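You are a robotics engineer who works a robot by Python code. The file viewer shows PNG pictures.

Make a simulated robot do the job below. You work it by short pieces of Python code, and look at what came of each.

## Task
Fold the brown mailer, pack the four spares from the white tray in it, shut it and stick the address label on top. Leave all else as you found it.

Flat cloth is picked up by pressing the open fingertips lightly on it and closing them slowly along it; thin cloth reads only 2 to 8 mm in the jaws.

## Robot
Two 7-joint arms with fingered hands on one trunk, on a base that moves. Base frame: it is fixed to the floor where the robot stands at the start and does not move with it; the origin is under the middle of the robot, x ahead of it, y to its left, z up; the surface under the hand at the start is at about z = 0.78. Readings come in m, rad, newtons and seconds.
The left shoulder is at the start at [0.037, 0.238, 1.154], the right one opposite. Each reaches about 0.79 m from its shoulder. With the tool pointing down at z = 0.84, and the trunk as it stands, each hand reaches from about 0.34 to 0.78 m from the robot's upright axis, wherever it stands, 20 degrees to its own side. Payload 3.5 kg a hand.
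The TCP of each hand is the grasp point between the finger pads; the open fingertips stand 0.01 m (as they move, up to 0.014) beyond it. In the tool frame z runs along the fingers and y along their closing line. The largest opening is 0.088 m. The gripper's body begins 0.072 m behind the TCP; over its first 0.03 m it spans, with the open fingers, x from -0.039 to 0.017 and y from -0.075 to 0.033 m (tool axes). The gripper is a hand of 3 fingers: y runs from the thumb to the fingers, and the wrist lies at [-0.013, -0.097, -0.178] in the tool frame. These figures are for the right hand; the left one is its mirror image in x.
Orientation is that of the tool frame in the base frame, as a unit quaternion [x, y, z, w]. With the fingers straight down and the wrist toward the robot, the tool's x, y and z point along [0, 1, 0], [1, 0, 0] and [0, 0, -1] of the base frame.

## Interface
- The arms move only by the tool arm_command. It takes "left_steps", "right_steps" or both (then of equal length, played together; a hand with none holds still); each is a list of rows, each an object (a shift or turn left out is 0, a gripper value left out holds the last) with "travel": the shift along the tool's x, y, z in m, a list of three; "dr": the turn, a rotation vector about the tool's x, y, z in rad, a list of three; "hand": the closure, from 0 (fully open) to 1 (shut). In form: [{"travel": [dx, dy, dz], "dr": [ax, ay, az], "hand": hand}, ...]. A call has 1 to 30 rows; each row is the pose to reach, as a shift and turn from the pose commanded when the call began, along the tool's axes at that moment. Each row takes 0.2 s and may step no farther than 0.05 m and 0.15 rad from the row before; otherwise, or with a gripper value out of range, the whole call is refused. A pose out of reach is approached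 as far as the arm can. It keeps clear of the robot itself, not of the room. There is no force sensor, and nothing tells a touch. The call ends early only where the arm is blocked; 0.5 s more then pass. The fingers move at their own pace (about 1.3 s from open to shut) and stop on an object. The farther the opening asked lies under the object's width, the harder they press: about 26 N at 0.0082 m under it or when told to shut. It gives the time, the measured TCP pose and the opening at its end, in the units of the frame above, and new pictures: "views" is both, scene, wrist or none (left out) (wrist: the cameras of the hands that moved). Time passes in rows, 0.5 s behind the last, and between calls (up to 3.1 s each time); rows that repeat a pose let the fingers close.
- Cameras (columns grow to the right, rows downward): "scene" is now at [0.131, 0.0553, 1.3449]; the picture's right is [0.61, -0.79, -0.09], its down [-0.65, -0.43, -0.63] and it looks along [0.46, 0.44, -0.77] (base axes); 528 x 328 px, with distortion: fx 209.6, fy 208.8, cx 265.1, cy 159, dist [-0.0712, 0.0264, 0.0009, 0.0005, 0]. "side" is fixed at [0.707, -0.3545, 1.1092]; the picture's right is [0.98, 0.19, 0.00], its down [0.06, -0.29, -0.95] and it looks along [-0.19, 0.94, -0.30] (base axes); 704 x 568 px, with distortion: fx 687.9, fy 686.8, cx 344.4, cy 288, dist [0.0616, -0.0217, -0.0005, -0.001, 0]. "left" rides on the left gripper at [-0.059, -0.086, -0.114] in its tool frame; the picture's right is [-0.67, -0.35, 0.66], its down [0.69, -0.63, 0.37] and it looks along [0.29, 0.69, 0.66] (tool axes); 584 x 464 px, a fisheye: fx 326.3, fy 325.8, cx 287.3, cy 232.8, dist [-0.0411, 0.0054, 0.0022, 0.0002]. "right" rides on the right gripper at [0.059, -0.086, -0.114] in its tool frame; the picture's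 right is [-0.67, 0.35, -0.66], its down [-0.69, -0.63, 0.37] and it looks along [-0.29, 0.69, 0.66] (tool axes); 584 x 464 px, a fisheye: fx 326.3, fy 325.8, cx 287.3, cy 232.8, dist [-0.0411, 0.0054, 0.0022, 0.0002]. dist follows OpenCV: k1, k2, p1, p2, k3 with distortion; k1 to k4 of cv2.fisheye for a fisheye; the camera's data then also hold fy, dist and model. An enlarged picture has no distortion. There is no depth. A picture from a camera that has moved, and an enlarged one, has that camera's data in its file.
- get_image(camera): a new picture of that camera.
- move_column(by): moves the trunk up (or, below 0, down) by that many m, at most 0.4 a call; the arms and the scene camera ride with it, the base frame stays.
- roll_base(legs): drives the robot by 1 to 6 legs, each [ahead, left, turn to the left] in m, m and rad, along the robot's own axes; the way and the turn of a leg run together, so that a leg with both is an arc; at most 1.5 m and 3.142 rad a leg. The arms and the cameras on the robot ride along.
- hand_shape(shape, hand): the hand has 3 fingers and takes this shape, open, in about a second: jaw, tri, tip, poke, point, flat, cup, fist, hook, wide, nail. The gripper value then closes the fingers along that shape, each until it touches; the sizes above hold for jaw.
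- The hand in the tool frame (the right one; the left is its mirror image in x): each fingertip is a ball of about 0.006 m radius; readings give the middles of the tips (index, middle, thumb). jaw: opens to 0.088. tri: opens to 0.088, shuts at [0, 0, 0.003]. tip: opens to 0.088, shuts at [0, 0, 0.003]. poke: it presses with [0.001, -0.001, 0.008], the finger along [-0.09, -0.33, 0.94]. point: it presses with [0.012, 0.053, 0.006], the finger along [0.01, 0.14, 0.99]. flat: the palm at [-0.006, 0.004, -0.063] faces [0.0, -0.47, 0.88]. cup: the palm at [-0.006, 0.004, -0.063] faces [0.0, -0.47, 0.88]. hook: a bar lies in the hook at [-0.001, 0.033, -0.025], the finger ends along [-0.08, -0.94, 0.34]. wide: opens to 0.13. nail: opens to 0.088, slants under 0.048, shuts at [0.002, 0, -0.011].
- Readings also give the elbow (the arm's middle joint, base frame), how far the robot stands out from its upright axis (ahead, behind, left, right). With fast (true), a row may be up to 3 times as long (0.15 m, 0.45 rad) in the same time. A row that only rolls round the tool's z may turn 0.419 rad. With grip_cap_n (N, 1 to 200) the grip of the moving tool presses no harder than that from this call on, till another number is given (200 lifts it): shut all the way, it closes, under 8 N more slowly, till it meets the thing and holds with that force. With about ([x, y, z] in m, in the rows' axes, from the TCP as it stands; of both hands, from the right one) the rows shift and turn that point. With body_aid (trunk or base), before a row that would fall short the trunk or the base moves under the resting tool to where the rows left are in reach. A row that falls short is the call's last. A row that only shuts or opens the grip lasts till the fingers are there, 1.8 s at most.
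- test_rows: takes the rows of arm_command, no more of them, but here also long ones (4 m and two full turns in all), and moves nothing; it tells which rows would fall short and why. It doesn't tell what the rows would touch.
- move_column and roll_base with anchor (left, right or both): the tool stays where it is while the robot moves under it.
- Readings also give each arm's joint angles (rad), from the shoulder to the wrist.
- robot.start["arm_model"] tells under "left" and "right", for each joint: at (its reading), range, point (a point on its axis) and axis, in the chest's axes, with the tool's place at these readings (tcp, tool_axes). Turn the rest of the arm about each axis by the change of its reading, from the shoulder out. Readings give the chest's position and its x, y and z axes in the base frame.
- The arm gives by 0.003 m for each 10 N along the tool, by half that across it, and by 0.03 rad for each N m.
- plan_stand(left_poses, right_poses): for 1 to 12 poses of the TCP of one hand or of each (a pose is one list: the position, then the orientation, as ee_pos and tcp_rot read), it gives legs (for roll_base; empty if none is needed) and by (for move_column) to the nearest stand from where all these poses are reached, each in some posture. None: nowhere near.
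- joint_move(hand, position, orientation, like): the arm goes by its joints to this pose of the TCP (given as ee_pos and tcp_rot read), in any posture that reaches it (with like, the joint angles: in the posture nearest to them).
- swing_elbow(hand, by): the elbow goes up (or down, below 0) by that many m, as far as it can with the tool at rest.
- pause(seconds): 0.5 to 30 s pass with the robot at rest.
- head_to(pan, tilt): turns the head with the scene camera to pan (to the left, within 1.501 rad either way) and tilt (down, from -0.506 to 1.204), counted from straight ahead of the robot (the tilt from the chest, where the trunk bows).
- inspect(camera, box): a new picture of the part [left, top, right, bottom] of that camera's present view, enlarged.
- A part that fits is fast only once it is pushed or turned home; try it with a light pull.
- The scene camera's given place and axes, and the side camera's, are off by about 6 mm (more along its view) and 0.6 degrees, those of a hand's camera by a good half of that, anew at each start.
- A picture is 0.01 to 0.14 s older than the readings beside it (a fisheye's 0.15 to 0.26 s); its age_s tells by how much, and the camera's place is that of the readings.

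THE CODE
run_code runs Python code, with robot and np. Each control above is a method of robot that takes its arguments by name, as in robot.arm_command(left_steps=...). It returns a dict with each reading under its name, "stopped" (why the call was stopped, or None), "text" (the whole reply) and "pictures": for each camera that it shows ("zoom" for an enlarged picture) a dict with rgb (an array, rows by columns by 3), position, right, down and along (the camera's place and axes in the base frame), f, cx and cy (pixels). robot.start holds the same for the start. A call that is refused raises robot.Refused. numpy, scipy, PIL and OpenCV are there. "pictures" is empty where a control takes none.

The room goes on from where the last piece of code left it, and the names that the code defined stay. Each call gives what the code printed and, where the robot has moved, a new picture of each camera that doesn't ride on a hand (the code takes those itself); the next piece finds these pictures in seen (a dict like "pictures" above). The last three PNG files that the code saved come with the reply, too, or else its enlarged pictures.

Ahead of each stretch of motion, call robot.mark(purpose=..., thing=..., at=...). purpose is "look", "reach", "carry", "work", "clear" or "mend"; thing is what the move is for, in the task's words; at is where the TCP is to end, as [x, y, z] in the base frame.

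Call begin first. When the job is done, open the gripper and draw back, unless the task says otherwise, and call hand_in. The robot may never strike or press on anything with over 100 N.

Request:
begin()

```text
The code runs in /workdir/runs/start0.
clock: 0.0
left_ee_pos: [0.1546, 0.5729, 1.0176]
left_tcp_rot: [0.707, 0.707, -0.001, 0.0]
left_finger_gap: 0.0874
left_shape: jaw
left_fingertips: [[-0.0049, 0.0487, 0.0019], [0.009, 0.0498, 0.0028], [-0.0005, -0.0488, 0.001]]
left_joint angles: [-0.946, 0.813, 1.386, 2.073, 2.253, -1.639, 0.089]
left_elbow: [-0.1709, 0.4483, 1.0884]
right_ee_pos: [0.4664, 0.056, 0.989]
right_tcp_rot: [0.707, 0.707, 0.0, -0.002]
right_finger_gap: 0.0876
right_shape: jaw
right_fingertips: [[0.0045, 0.0493, 0.0021], [-0.0092, 0.0497, 0.003], [0.0, -0.0495, 0.0005]]
right_joint angles: [2.068, 0.517, -1.677, 1.84, -2.374, 1.522, -1.712]
right_elbow: [0.3573, -0.2262, 1.277]
trunk travel left (down, up): [-0.225, 0.23]
robot x, y, heading: [-0.0034, -0.0007, 0.007]
stands out: [0.53, 0.244, 0.639, 0.303]
chest position: [0.0143, 0.0015, 1.1472]
chest axes: [[0.99, -0.0003, -0.1411], [0.0, 1.0, -0.0019], [0.1411, 0.0018, 0.99]]
head pan, tilt: [0.66, 0.77]
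at 0 s; pictures: scene, side
```

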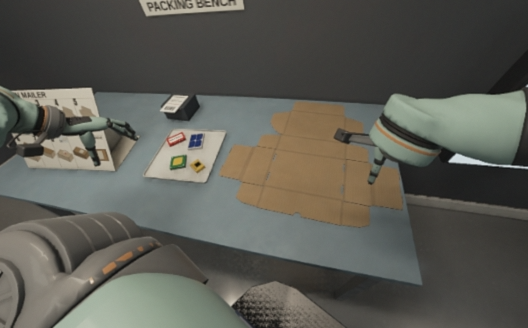

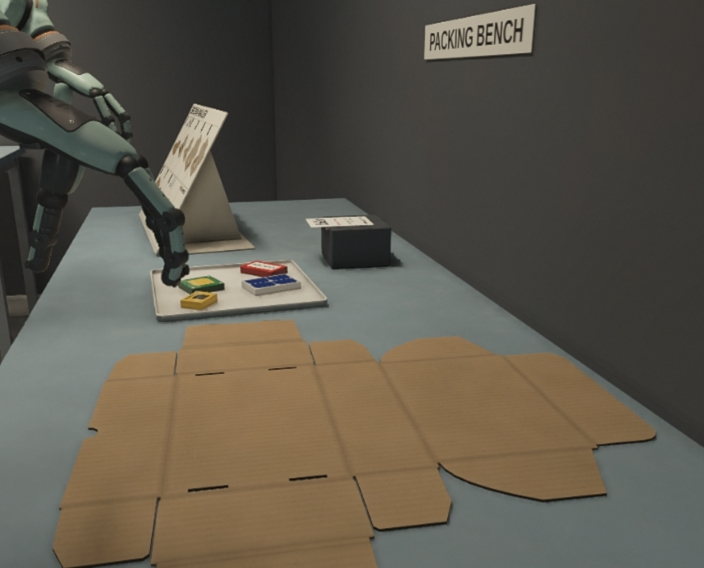

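```python
import json
print(robot.start.keys())
print(robot.start['text'])
print(json.dumps(robot.start['arm_model'], default=str)[:4000])
for k,v in robot.start['pictures'].items():
    print(k, {kk:(vv if kk!='rgb' else vv.shape) for kk,vv in v.items()})
r=robot.inspect(camera='scene', box=[0,70,140,190])
r=robot.inspect(camera='scene', box=[200,80,420,240])
r=robot.inspect(camera='scene', box=[130,80,250,200])
```

```text
dict_keys(['stopped', 'text', 'clock', 'left_ee_pos', 'left_tcp_rot', 'left_finger_gap', 'left_shape', 'left_fingertips', 'left_joint angles', 'left_elbow', 'right_ee_pos', 'right_tcp_rot', 'right_finger_gap', 'right_shape', 'right_fingertips', 'right_joint angles', 'right_elbow', 'trunk travel left (down, up)', 'robot x, y, heading', 'stands out', 'chest position', 'chest axes', 'head pan, tilt', 'pictures', 'arm_model'])
clock: 0.0
left_ee_pos: [0.1546, 0.5729, 1.0176]
left_tcp_rot: [0.707, 0.707, -0.001, 0.0]
left_finger_gap: 0.0874
left_shape: jaw
left_fingertips: [[-0.0049, 0.0487, 0.0019], [0.009, 0.0498, 0.0028], [-0.0005, -0.0488, 0.001]]
left_joint angles: [-0.946, 0.813, 1.386, 2.073, 2.253, -1.639, 0.089]
left_elbow: [-0.1709, 0.4483, 1.0884]
right_ee_pos: [0.4664, 0.056, 0.989]
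right_tcp_rot: [0.707, 0.707, 0.0, -0.002]
right_finger_gap: 0.0876
right_shape: jaw
right_fingertips: [[0.0045, 0.0493, 0.0021], [-0.0092, 0.0497, 0.003], [0.0, -0.0495, 0.0005]]
right_joint angles: [2.068, 0.517, -1.677, 1.84, -2.374, 1.522, -1.712]
right_elbow: [0.3573, -0.2262, 1.277]
trunk travel left (down, up): [-0.225, 0.23]
robot x, y, heading: [-0.0034, -0.0007, 0.007]
stands out: [0.53, 0.244, 0.639, 0.303]
chest position: [0.0143, 0.0015, 1.1472]
chest axes: [[0.99, -0.0003, -0.1411], [0.0, 1.0, -0.0019], [0.1411, 0.0018, 0.99]]
head pan, tilt: [0.66, 0.77]
{"left": {"at": [-0.94614, 0.81263, 1.38579, 2.07363, 2.2527, -1.63921, 0.08831], "range": [[-1.15192, 2.96706], [-0.40143, 2.56563], [-2.56563, 2.56563], [0.03491, 2.51327], [-2.86234, 2.86234], [-2.86234, 2.86234], [-3.00197, 3.00197]], "point": [[0.0382, 0.1709, 0.0013], [0.022, 0.2358, 0.0093], [-0.0418, 0.2918, -0.0216], [-0.1764, 0.4449, -0.0826], [-0.1163, 0.5065, -0.0402], [0.0347, 0.5811, 0.0569], [0.0737, 0.5812, 0.0181]], "axis": [[0.0007, -0.9548, -0.2973], [0.5859, 0.2413, -0.7736], [0.7066, -0.6196, 0.3419], [0.5029, 0.0998, -0.8585], [-0.7767, -0.3837, -0.4996], [-0.408, -0.8635, 0.2963], [-0.7088, -0.0022, 0.7054]], "slides": [false, false, false, false, false, false, false], "tcp": [0.1558, 0.5689, -0.1055], "tool_axes": [[-0.0004, 1.0, 0.0028], [0.9899, 0.0, 0.1415], [0.1415, 0.0028, -0.9899]]}, "right": {"at": [2.06787, 0.51679, -1.67691, 1.84028, -2.374, 1.52123, -1.71269], "range": [[-1.15192, 2.96706], [-0.40143, 2.56563], [-2.56563, 2.56563], [0.03491, 2.51327], [-2.86234, 2.86234], [-2.86234, 2.86234], [-3.00197, 3.00197]], "point": [[0.0383, -0.1751, 0.0007], [0.0558, -0.2339, 0.0287], [0.1332, -0.2401, 0.0747], [0.3209, -0.2276, 0.1742], [0.3468, -0.1386, 0.1494], [0.3471, 0.0394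, 0.0713], [0.3861, 0.0395, 0.0324]], "axis": [[-0.0002, -0.9559, 0.2938], [0.4781, -0.2581, -0.8395], [0.8577, -0.0685, 0.5095], [-0.4554, 0.3588, 0.8148], [0.0018, 0.9156, -0.4021], [-0.2508, 0.1252, -0.9599], [0.7084, 0.0024, -0.7058]], "slides": [false, false, false, false, false, false, false], "tcp": [0.4681, 0.0526, -0.0911], "tool_axes": [[-0.0005, 1.0, 0.003], [0.99, 0.0001, 0.141], [0.141, 0.003, -0.99]]}}
scene {'position': array([0.131 , 0.0553, 1.3449]), 'right': array([ 0.6063, -0.7907, -0.085 ]), 'down': array([-0.6457, -0.4271, -0.633 ]), 'along': array([ 0.4642,  0.4387, -0.7695]), 'f': 209.6, 'cx': 265.1, 'cy': 159.0, 'fy': 208.8, 'dist': array([-0.0712,  0.0264,  0.0009,  0.0005,  0.    ]), 'model': 'radial', 'age_s': 0.052, 'rgb': (328, 528, 3)}
right {'position': array([0.379 , 0.1133, 1.1032]), 'right': array([ 0.3489, -0.6683,  0.657 ]), 'down': array([-0.6297, -0.6864, -0.3638]), 'along': array([ 0.6941, -0.2868, -0.6603]), 'f': 326.3, 'cx': 287.3, 'cy': 232.8, 'fy': 325.8, 'dist': array([-0.0411,  0.0054,  0.0022,  0.0002]), 'model': 'fisheye', 'age_s': 0.223, 'rgb': (464, 584, 3)}
left {'position': array([0.0688, 0.5135, 1.1322]), 'right': array([-0.3484, -0.6709, -0.6547]), 'down': array([-0.6288,  0.6852, -0.3675]), 'along': array([ 0.6952,  0.2836, -0.6606]), 'f': 326.3, 'cx': 287.3, 'cy': 232.8, 'fy': 325.8, 'dist': array([-0.0411,  0.0054,  0.0022,  0.0002]), 'model': 'fisheye', 'age_s': 0.181, 'rgb': (464, 584, 3)}
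side {'position': array([ 0.707 , -0.3545,  1.1092]), 'right': array([0.9808, 0.1949, 0.    ]), 'down': array([ 0.0581, -0.2923, -0.9546]), 'along': array([-0.186 ,  0.9363, -0.298 ]), 'f': 687.9, 'cx': 344.4, 'cy': 288.0, 'fy': 686.8, 'dist': array([ 0.0616, -0.0217, -0.0005, -0.001 ,  0.    ]), 'model': 'radial', 'age_s': 0.091, 'rgb': (568, 704, 3)}
at 0 s; pictures: 002_zoom.png, 003_zoom.png, 004_zoom.png
```

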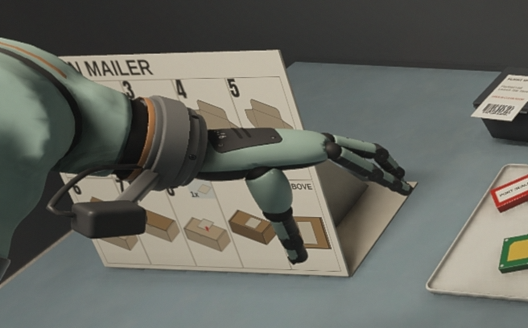

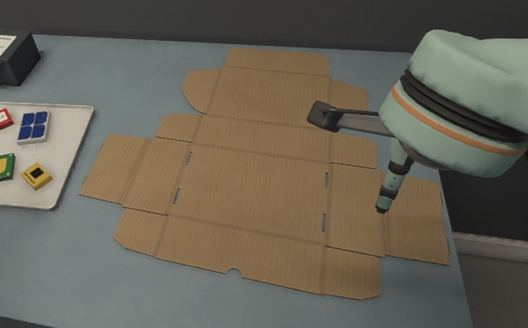

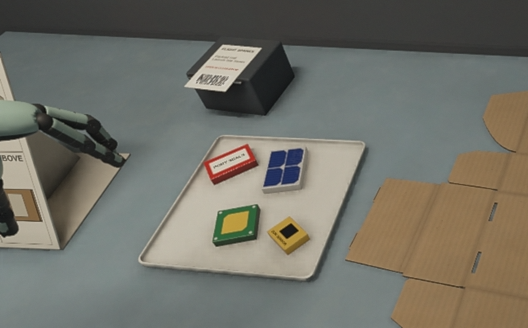

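```python
from PIL import Image
def save(pic,name,scale=1):
    im=Image.fromarray(pic['rgb'])
    if scale!=1: im=im.resize((int(im.width*scale),int(im.height*scale)),Image.LANCZOS)
    im.save(name)
L=robot.get_image(camera='left'); R=robot.get_image(camera='right')
save(L['pictures']['left'],'L.png',2); save(R['pictures']['right'],'R.png',2)
```

```text
at 0 s; pictures: L.png, R.png
```

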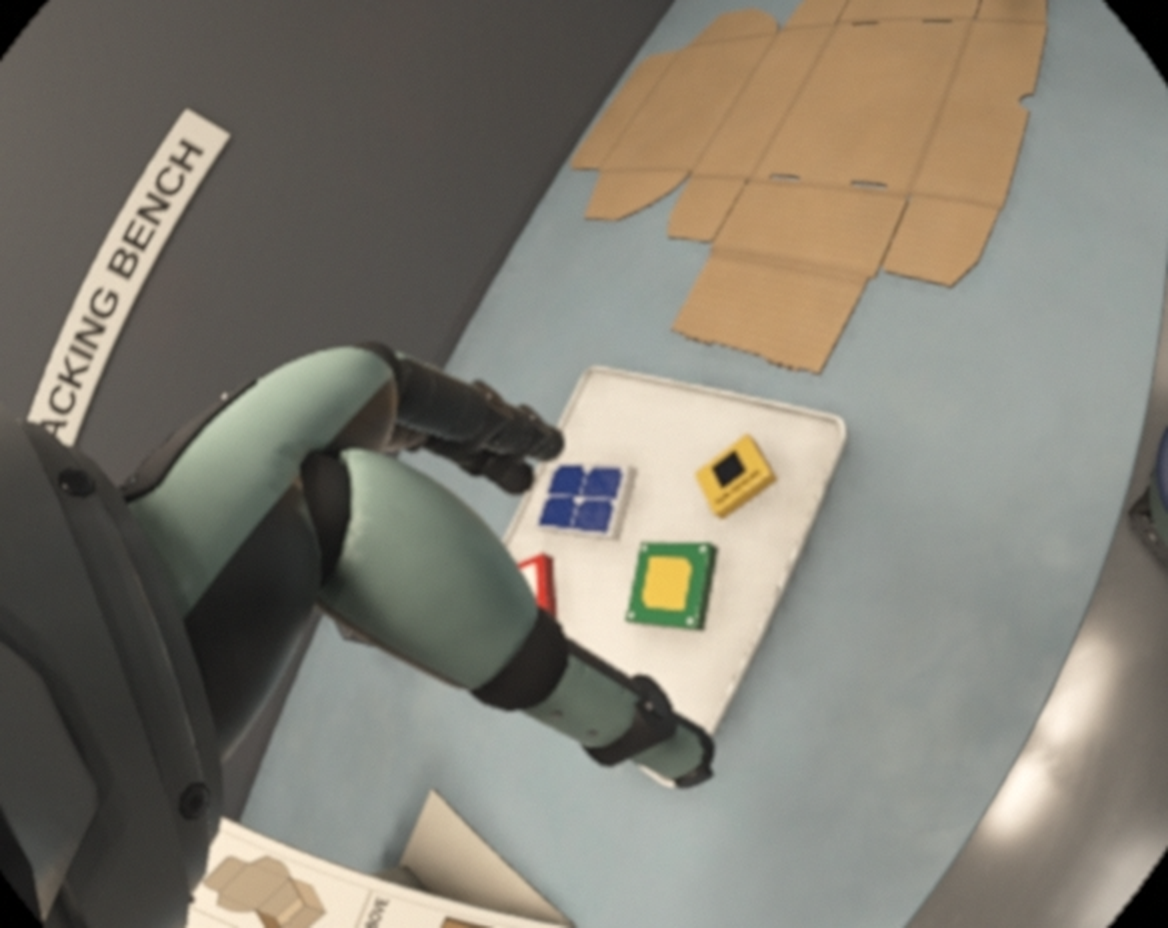

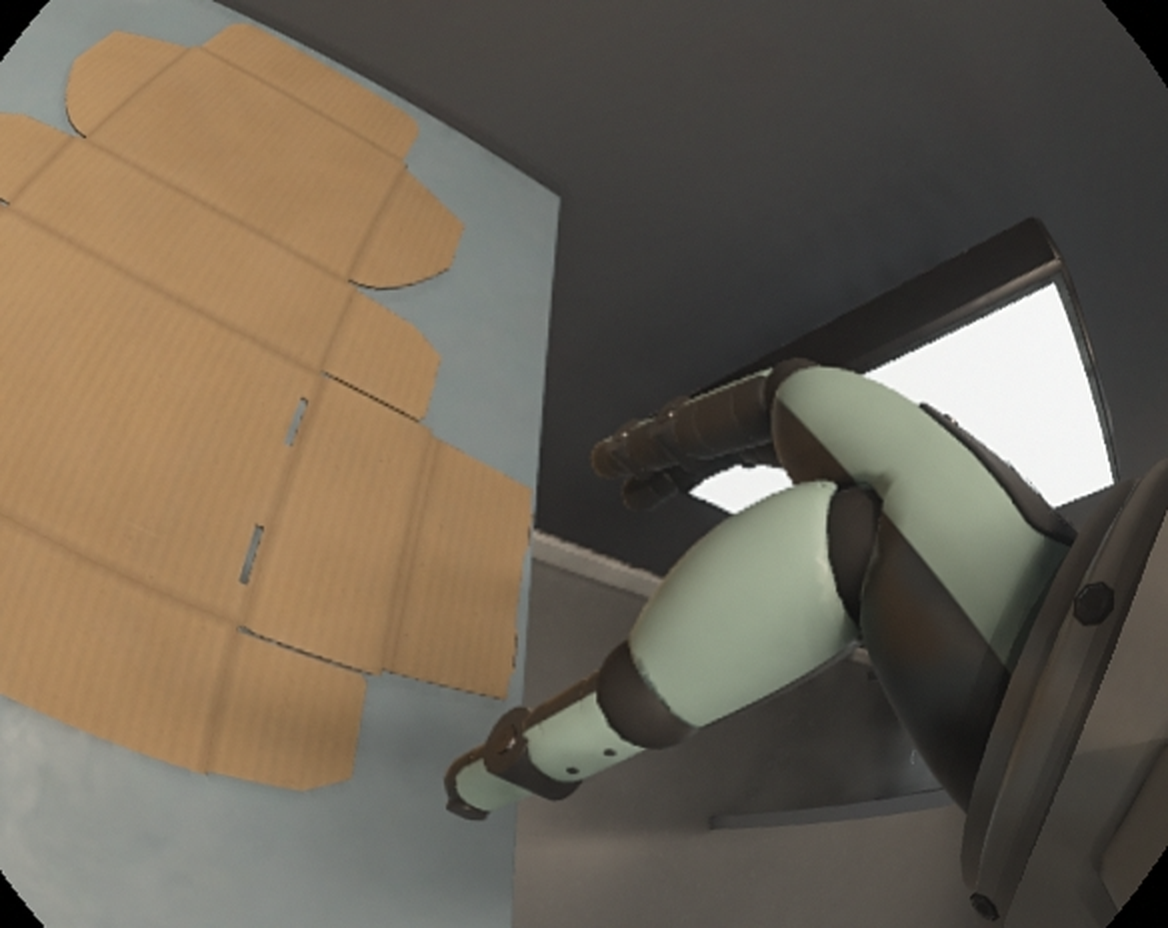

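```python
import cv2
from scipy.spatial.transform import Rotation as Rot, Slerp
from PIL import ImageDraw
def proj(pic,P):
    P=np.asarray(P,float); sh=P.shape[:-1]; P=P.reshape(-1,3)
    d=P-pic['position']; x=d@pic['right']; y=d@pic['down']; z=d@pic['along']
    m=pic.get('model'); D=pic.get('dist'); fx=pic['f']; fy=pic.get('fy',fx)
    if m=='fisheye':
        r=np.hypot(x,y); th=np.arctan2(r,z)
        td=th*(1+D[0]*th**2+D[1]*th**4+D[2]*th**6+D[3]*th**8)
        s=td/np.maximum(r,1e-9); u=x*s; v=y*s
        bad=th>1.4
    else:
        zz=np.maximum(z,1e-6); u=x/zz; v=y/zz; bad=(z<=0)|(u*u+v*v>4)
        if D is not None and m=='radial':
            r2=u*u+v*v; k=1+D[0]*r2+D[1]*r2**2+D[4]*r2**3
            u,v=u*k+2*D[2]*u*v+D[3]*(r2+2*u*u), v*k+D[2]*(r2+2*v*v)+2*D[3]*u*v
    out=np.stack([fx*u+pic['cx'],fy*v+pic['cy']],-1); out[bad]=-1e4
    return out.reshape(*sh,2)
def ray(pic,uv):
    fx=pic['f']; fy=pic.get('fy',fx); K=np.array([[fx,0,pic['cx']],[0,fy,pic['cy']],[0,0,1.]])
    p=np.array(uv,float).reshape(1,1,2); m=pic.get('model')
    if m=='fisheye': q=cv2.fisheye.undistortPoints(p,K,np.array(pic['dist'],float))[0,0]
    elif m=='radial': q=cv2.undistortPointsIter(p,K,np.array(pic['dist'],float),None,None,(3,100,1e-9))[0,0]
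    else: q=[(uv[0]-pic['cx'])/fx,(uv[1]-pic['cy'])/fy]
    d=q[0]*pic['right']+q[1]*pic['down']+pic['along']; return d/np.linalg.norm(d)
def onz(pic,uv,z):
    d=ray(pic,uv); return pic['position']+d*(z-pic['position'][2])/d[2]
def tri(obs):
    A=np.zeros((3,3)); b=np.zeros(3)
    for pic,uv in obs:
        d=ray(pic,uv); M=np.eye(3)-np.outer(d,d); A+=M; b+=M@pic['position']
    P=np.linalg.solve(A,b)
    return P,[round(float(np.linalg.norm(np.cross(P-pic['position'],ray(pic,uv)))),4) for pic,uv in obs]
def ortho(pic,z,xr,yr,res=0.001,grid=0.05,O=np.zeros(2),ang=0):
    xs=np.arange(xr[1],xr[0],-res); ys=np.arange(yr[1],yr[0],-res)
    X,Y=np.meshgrid(xs,ys,indexing='ij'); c,s=np.cos(ang),np.sin(ang)
    P=np.stack([O[0]+c*X-s*Y,O[1]+s*X+c*Y,np.full_like(X,z)],-1)
    uv=proj(pic,P).astype(np.float32)
    im=cv2.remap(pic['rgb'],uv[...,0],uv[...,1],cv2.INTER_CUBIC)
    im=Image.fromarray(im); d=ImageDraw.Draw(im,'RGBA')
    if grid:
        for x in np.arange(np.ceil(xr[0]/grid)*grid,xr[1],grid):
            r=(xr[1]-x)/res; d.line([(0,r),(im.width,r)],fill=(255,255,0,60)); d.text((2,r),f'{x:.2f}',fill=(255,255,0))
        for y in np.arange(np.ceil(yr[0]/grid)*grid,yr[1],grid):
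            cc=(yr[1]-y)/res; d.line([(cc,0),(cc,im.height)],fill=(255,255,0,60)); d.text((cc,2),f'{y:.2f}',fill=(255,255,0))
    return im
S0=robot.start['pictures']
L0=L['pictures']['left']; R0=R['pictures']['right']
ortho(S0['scene'],0.78,(-0.1,1.0),(-0.3,1.0)).save('o1.png')
ortho(S0['side'],0.78,(-0.1,1.0),(-0.3,1.0)).save('o2.png')
ortho(R0,0.78,(-0.1,1.0),(-0.3,1.0)).save('o3.png')
```

```text
at 0 s; pictures: o1.png, o2.png, o3.png
```

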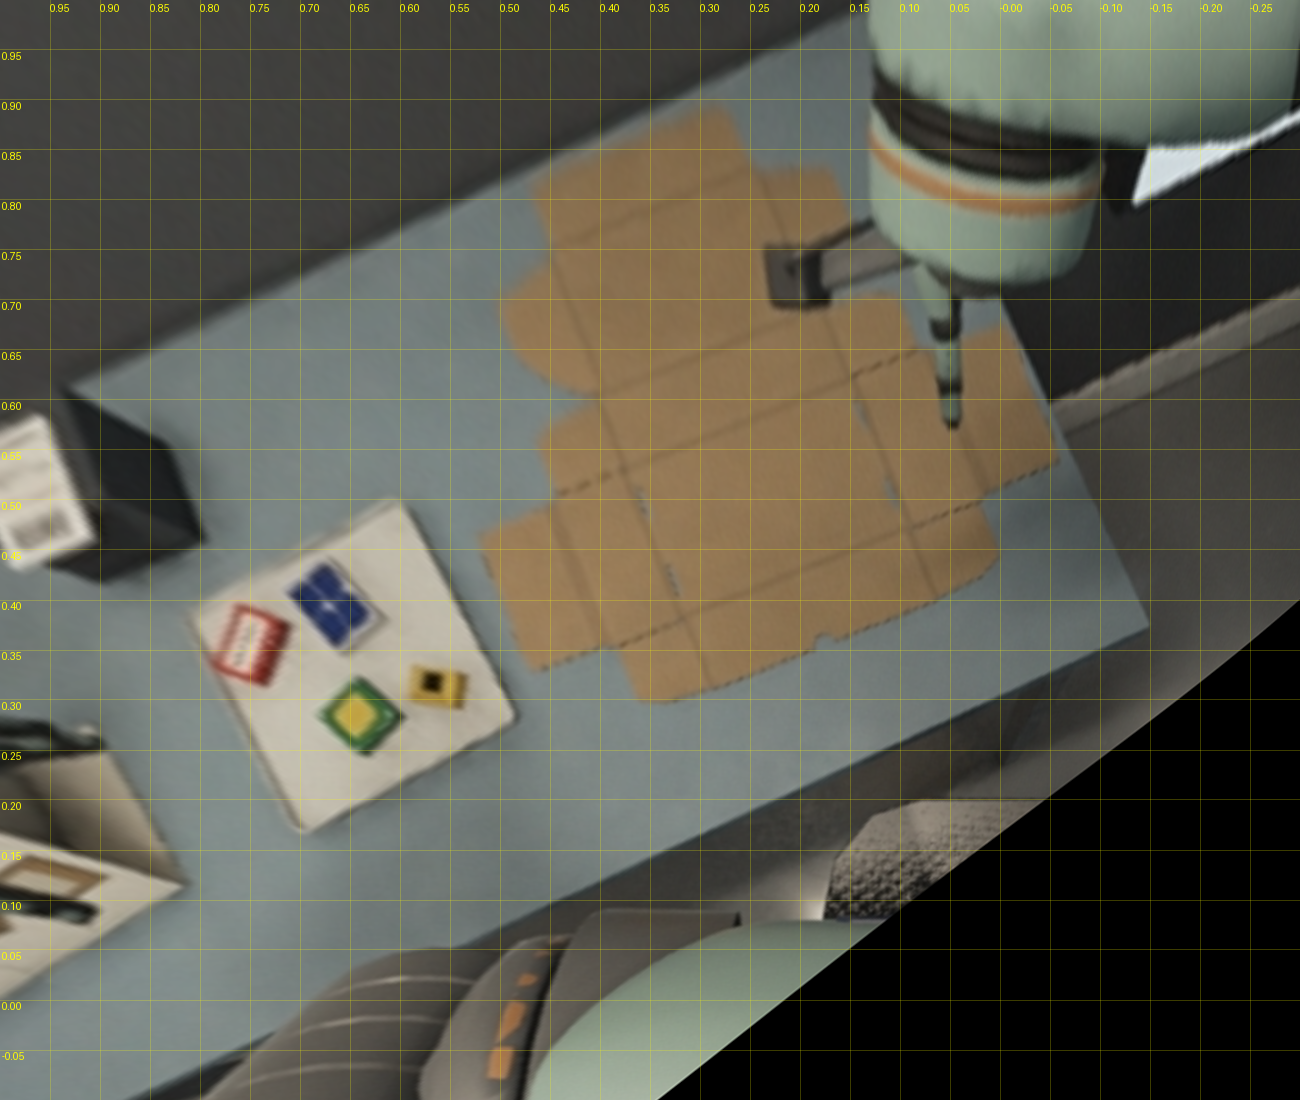

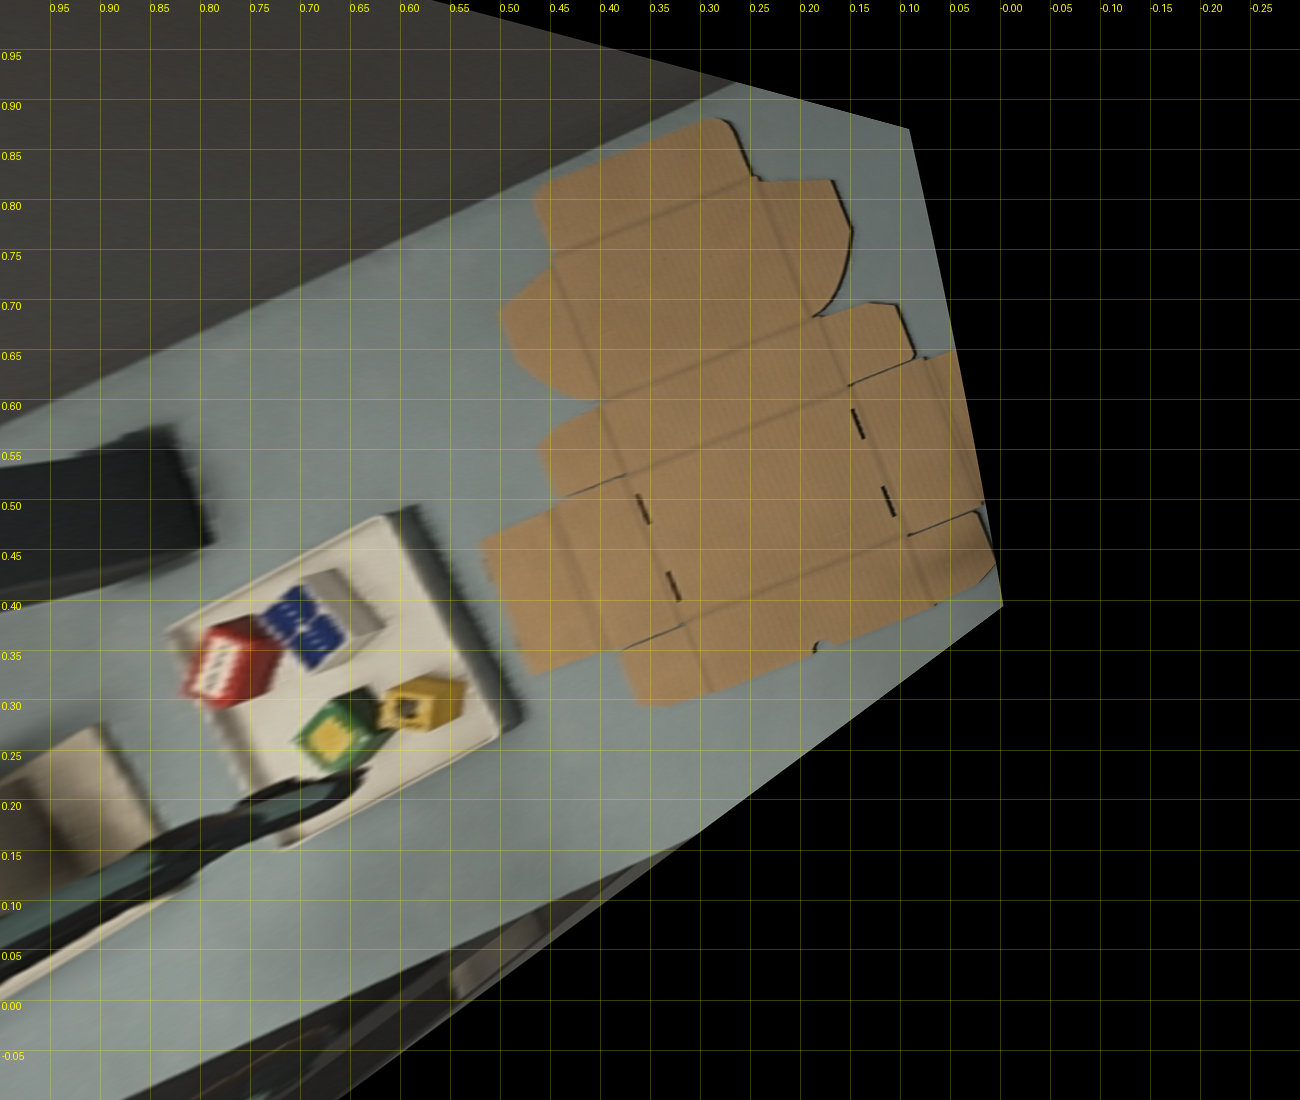

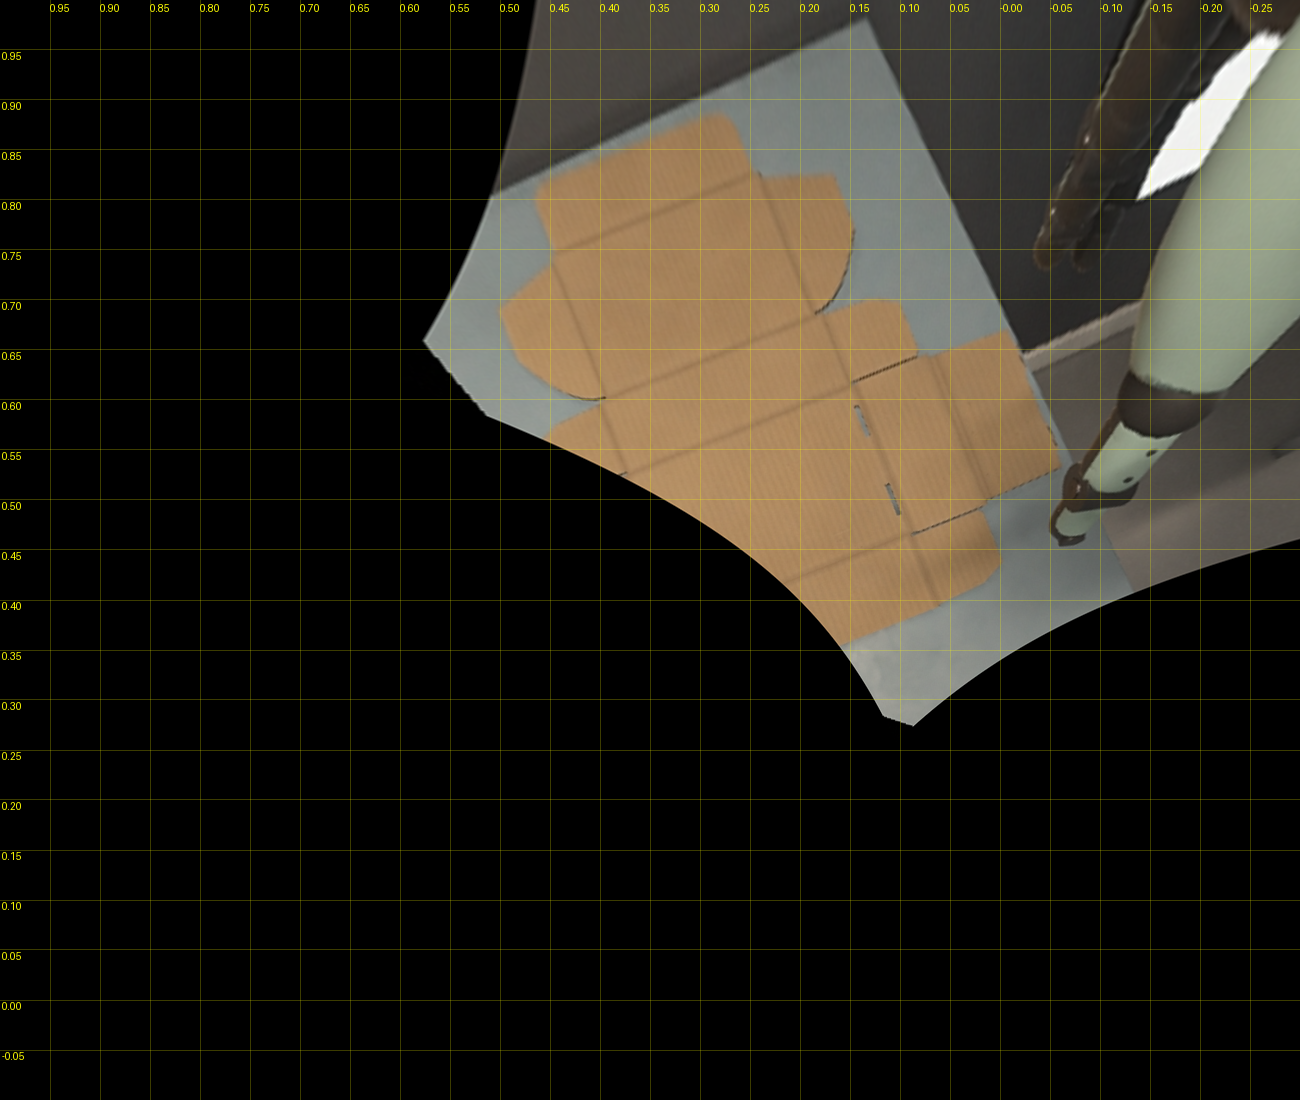

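```python
a=robot.inspect(camera='side', box=[130,90,260,260]); save(a['pictures']['zoom'],'z1.png',1.5)
b=robot.inspect(camera='scene', box=[10,82,110,172]); save(b['pictures']['zoom'],'z2.png',2.5)
c=robot.inspect(camera='left', box=[70,380,300,464]); save(c['pictures']['zoom'],'z3.png',1.5)
print({k:(v if k!='rgb' else v.shape) for k,v in a['pictures']['zoom'].items()})
```

```text
{'position': array([ 0.707 , -0.3545,  1.1092]), 'right': array([0.9808, 0.1949, 0.    ]), 'down': array([ 0.0581, -0.2923, -0.9546]), 'along': array([-0.186 ,  0.9363, -0.298 ]), 'f': 2315.8, 'cx': 851.5, 'cy': 663.2, 'age_s': 0.091, 'rgb': (570, 704, 3)}
at 0 s; pictures: z1.png, z2.png, z3.png
```

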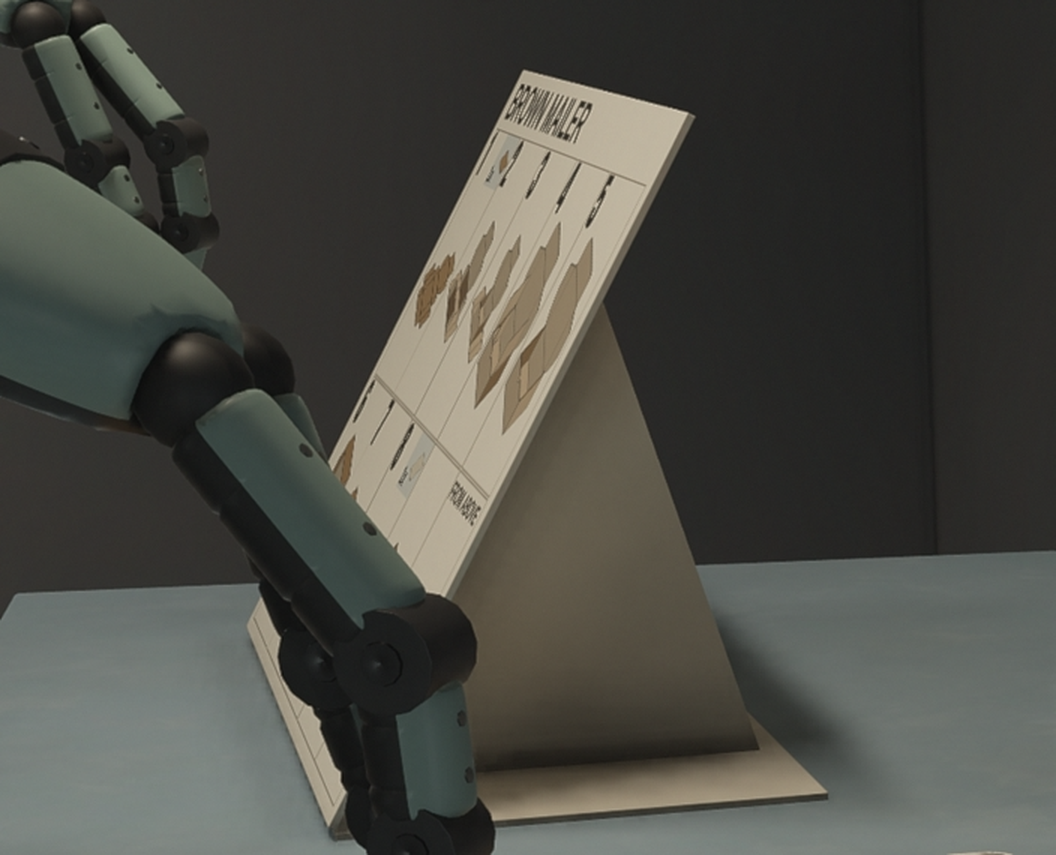

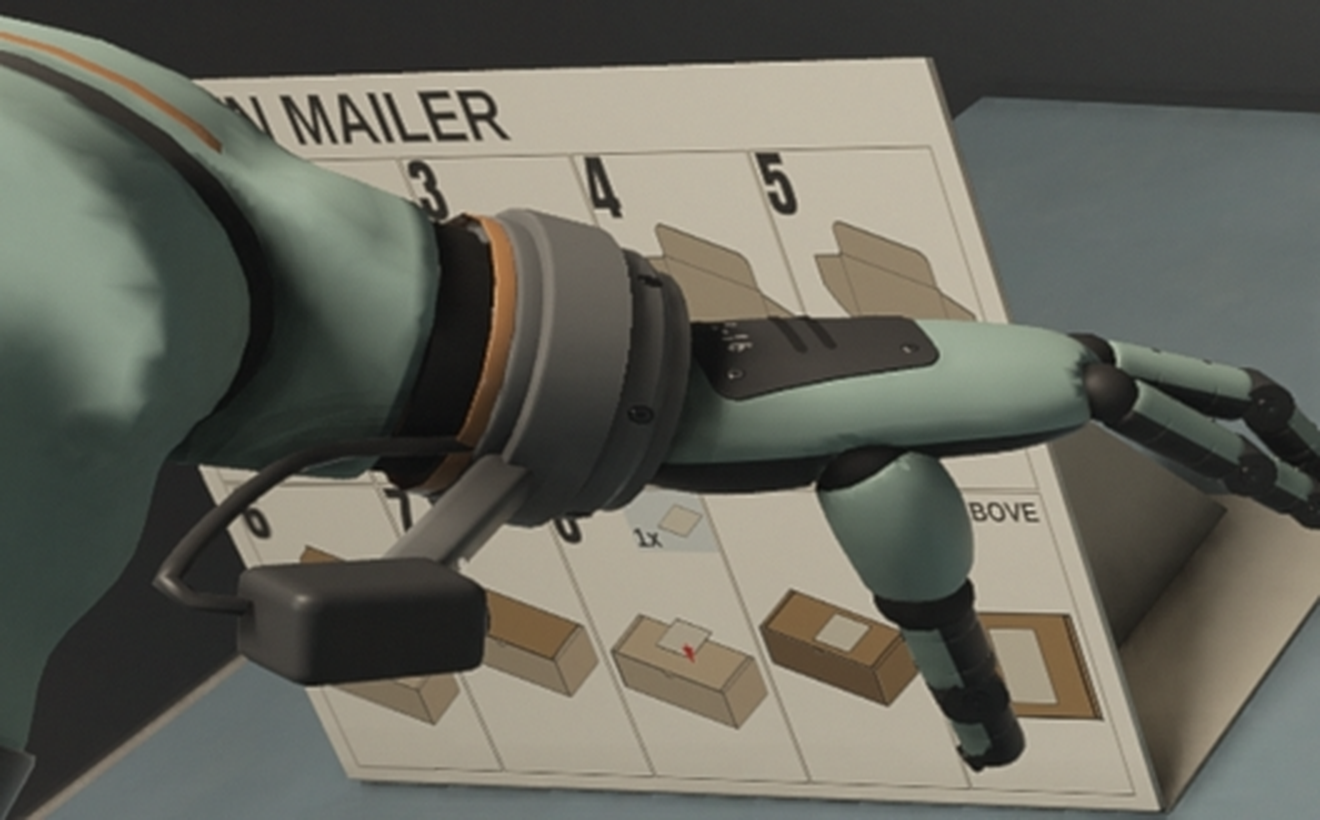

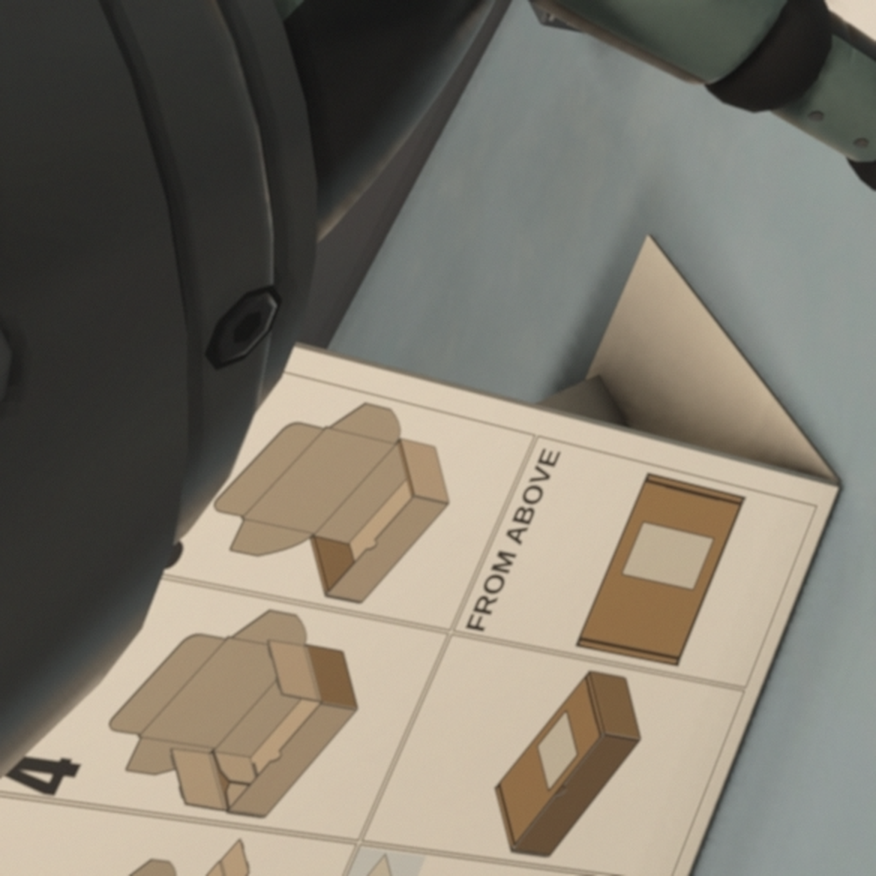

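```python
ZS=[]
for box in ([40,330,380,568],[330,310,680,560],[150,300,400,400]):
    a=robot.inspect(camera='side', box=box); ZS.append(a['pictures']['zoom'])
for i,p in enumerate(ZS): save(p,f'z{i}.png',1.8)
```

```text
at 0 s; pictures: z0.png, z1.png, z2.png
```

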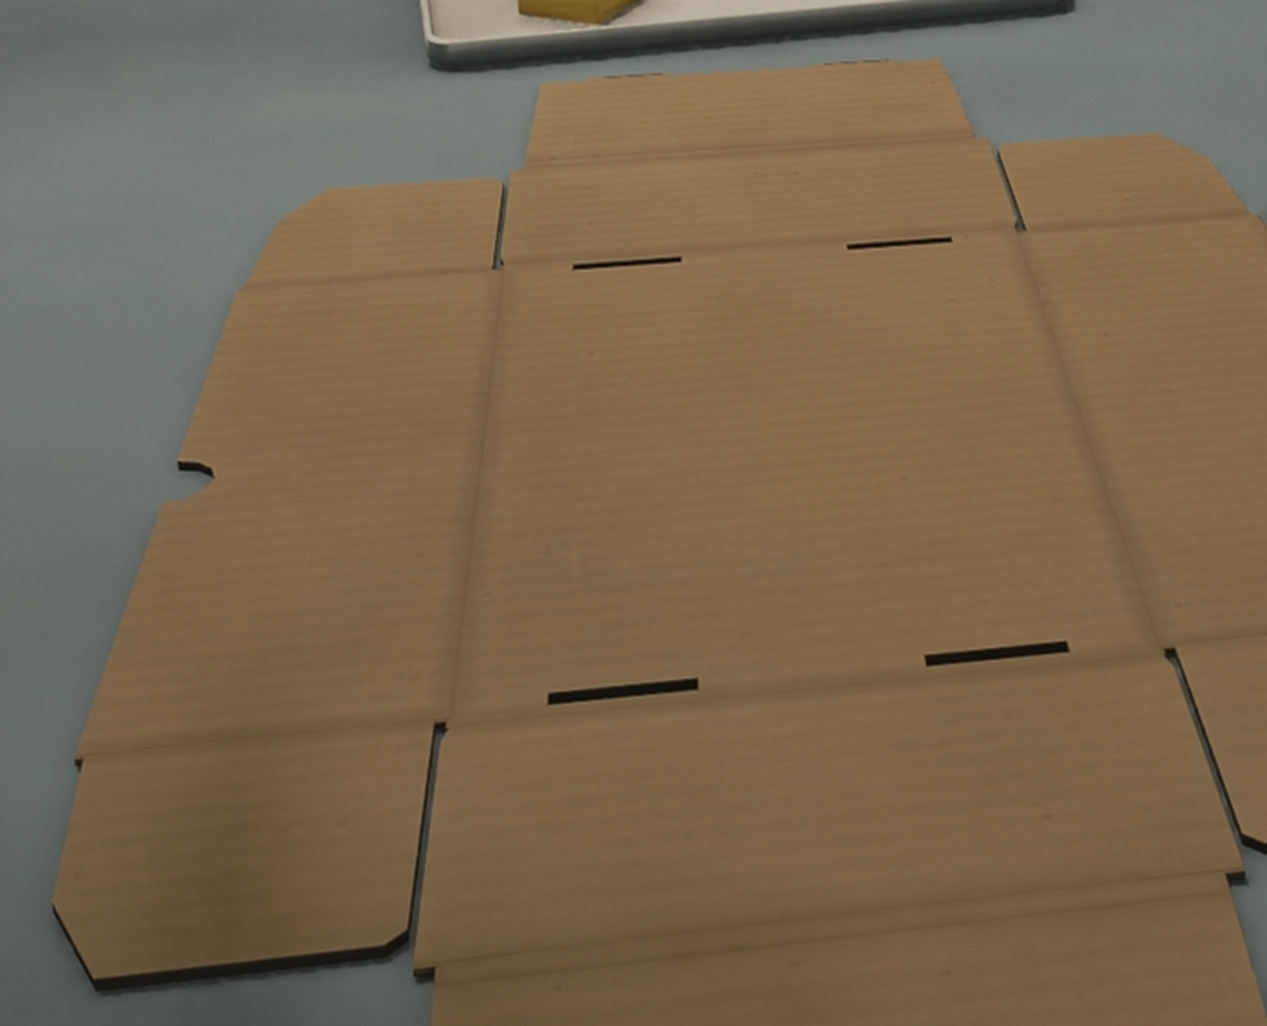

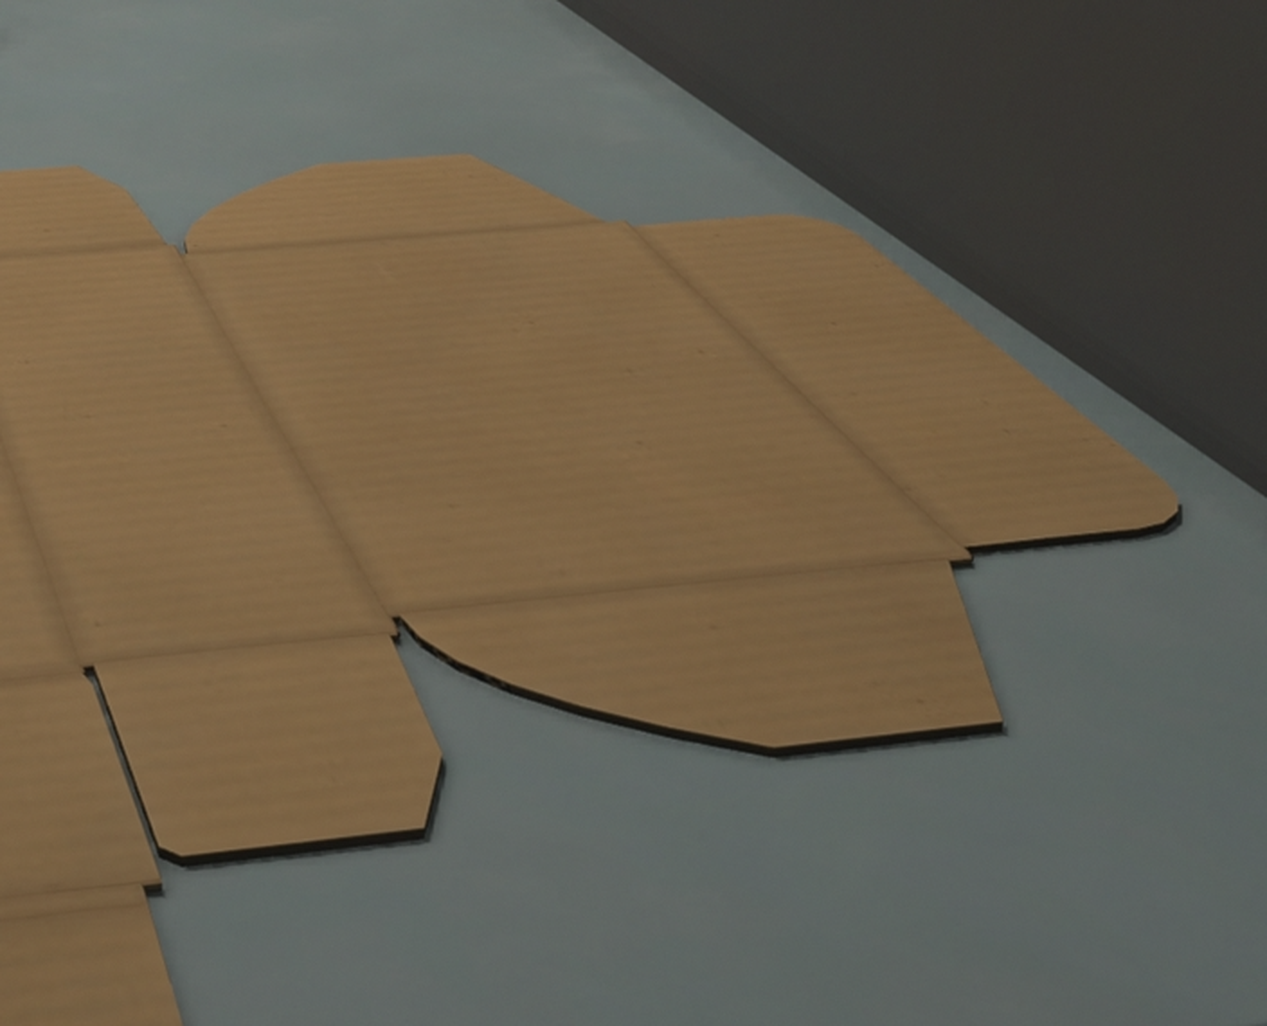

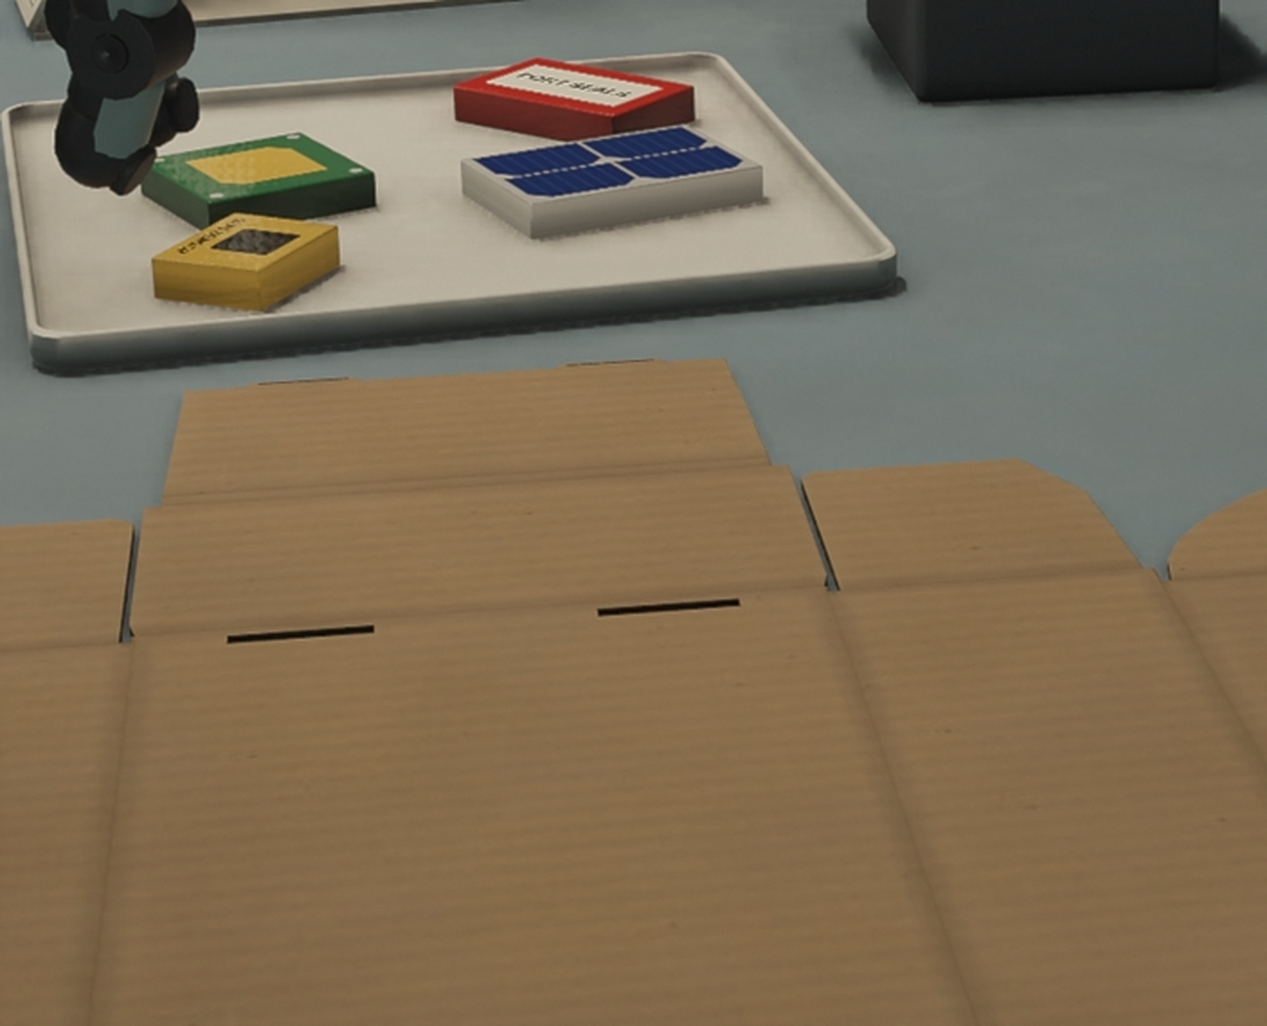

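```python
ZR=[]
for box in ([0,0,280,220],[0,170,280,400]):
    a=robot.inspect(camera='right', box=box); ZR.append(a['pictures']['zoom'])
O=np.array([0.496,0.234]); ANG=np.radians(21)
def mosaic(pics,z,xr,yr,res,O,ang,grid=0.02):
    out=None
    xs=np.arange(xr[1],xr[0],-res); ys=np.arange(yr[1],yr[0],-res)
    X,Y=np.meshgrid(xs,ys,indexing='ij'); c,s=np.cos(ang),np.sin(ang)
    P=np.stack([O[0]+c*X-s*Y,O[1]+s*X+c*Y,np.full_like(X,z)],-1)
    out=np.zeros(X.shape+(3,),np.uint8)
    for pic in pics:
        uv=proj(pic,P).astype(np.float32); h,w=pic['rgb'].shape[:2]
        ok=(uv[...,0]>0)&(uv[...,0]<w-1)&(uv[...,1]>0)&(uv[...,1]<h-1)
        im=cv2.remap(pic['rgb'],uv[...,0],uv[...,1],cv2.INTER_CUBIC); out[ok]=im[ok]
    im=Image.fromarray(out); d=ImageDraw.Draw(im,'RGBA')
    if grid:
        for x in np.arange(np.ceil(xr[0]/grid)*grid,xr[1],grid):
            r=(xr[1]-x)/res; d.line([(0,r),(im.width,r)],fill=(255,255,0,40)); d.text((2,r),f'{x*1000:.0f}',fill=(255,255,0))
        for y in np.arange(np.ceil(yr[0]/grid)*grid,yr[1],grid):
            cc=(yr[1]-y)/res; d.line([(cc,0),(cc,im.height)],fill=(255,255,0,40)); d.text((cc,2),f'{y*1000:.0f}',fill=(255,255,0))
    return im
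mosaic([S0['side']]+ZS,0.783,(-0.2,0.42),(-0.32,0.32),0.0005,O,ANG).save('o1.png')
mosaic([R0]+ZR,0.783,(-0.2,0.42),(-0.32,0.32),0.0005,O,ANG).save('o2.png')
a=robot.inspect(camera='scene', box=[215,90,410,235]); ZC=a['pictures']['zoom']
mosaic([S0['scene'],ZC],0.783,(-0.2,0.42),(-0.32,0.32),0.0005,O,ANG).save('o3.png')
```

```text
at 0 s; pictures: o1.png, o2.png, o3.png
```

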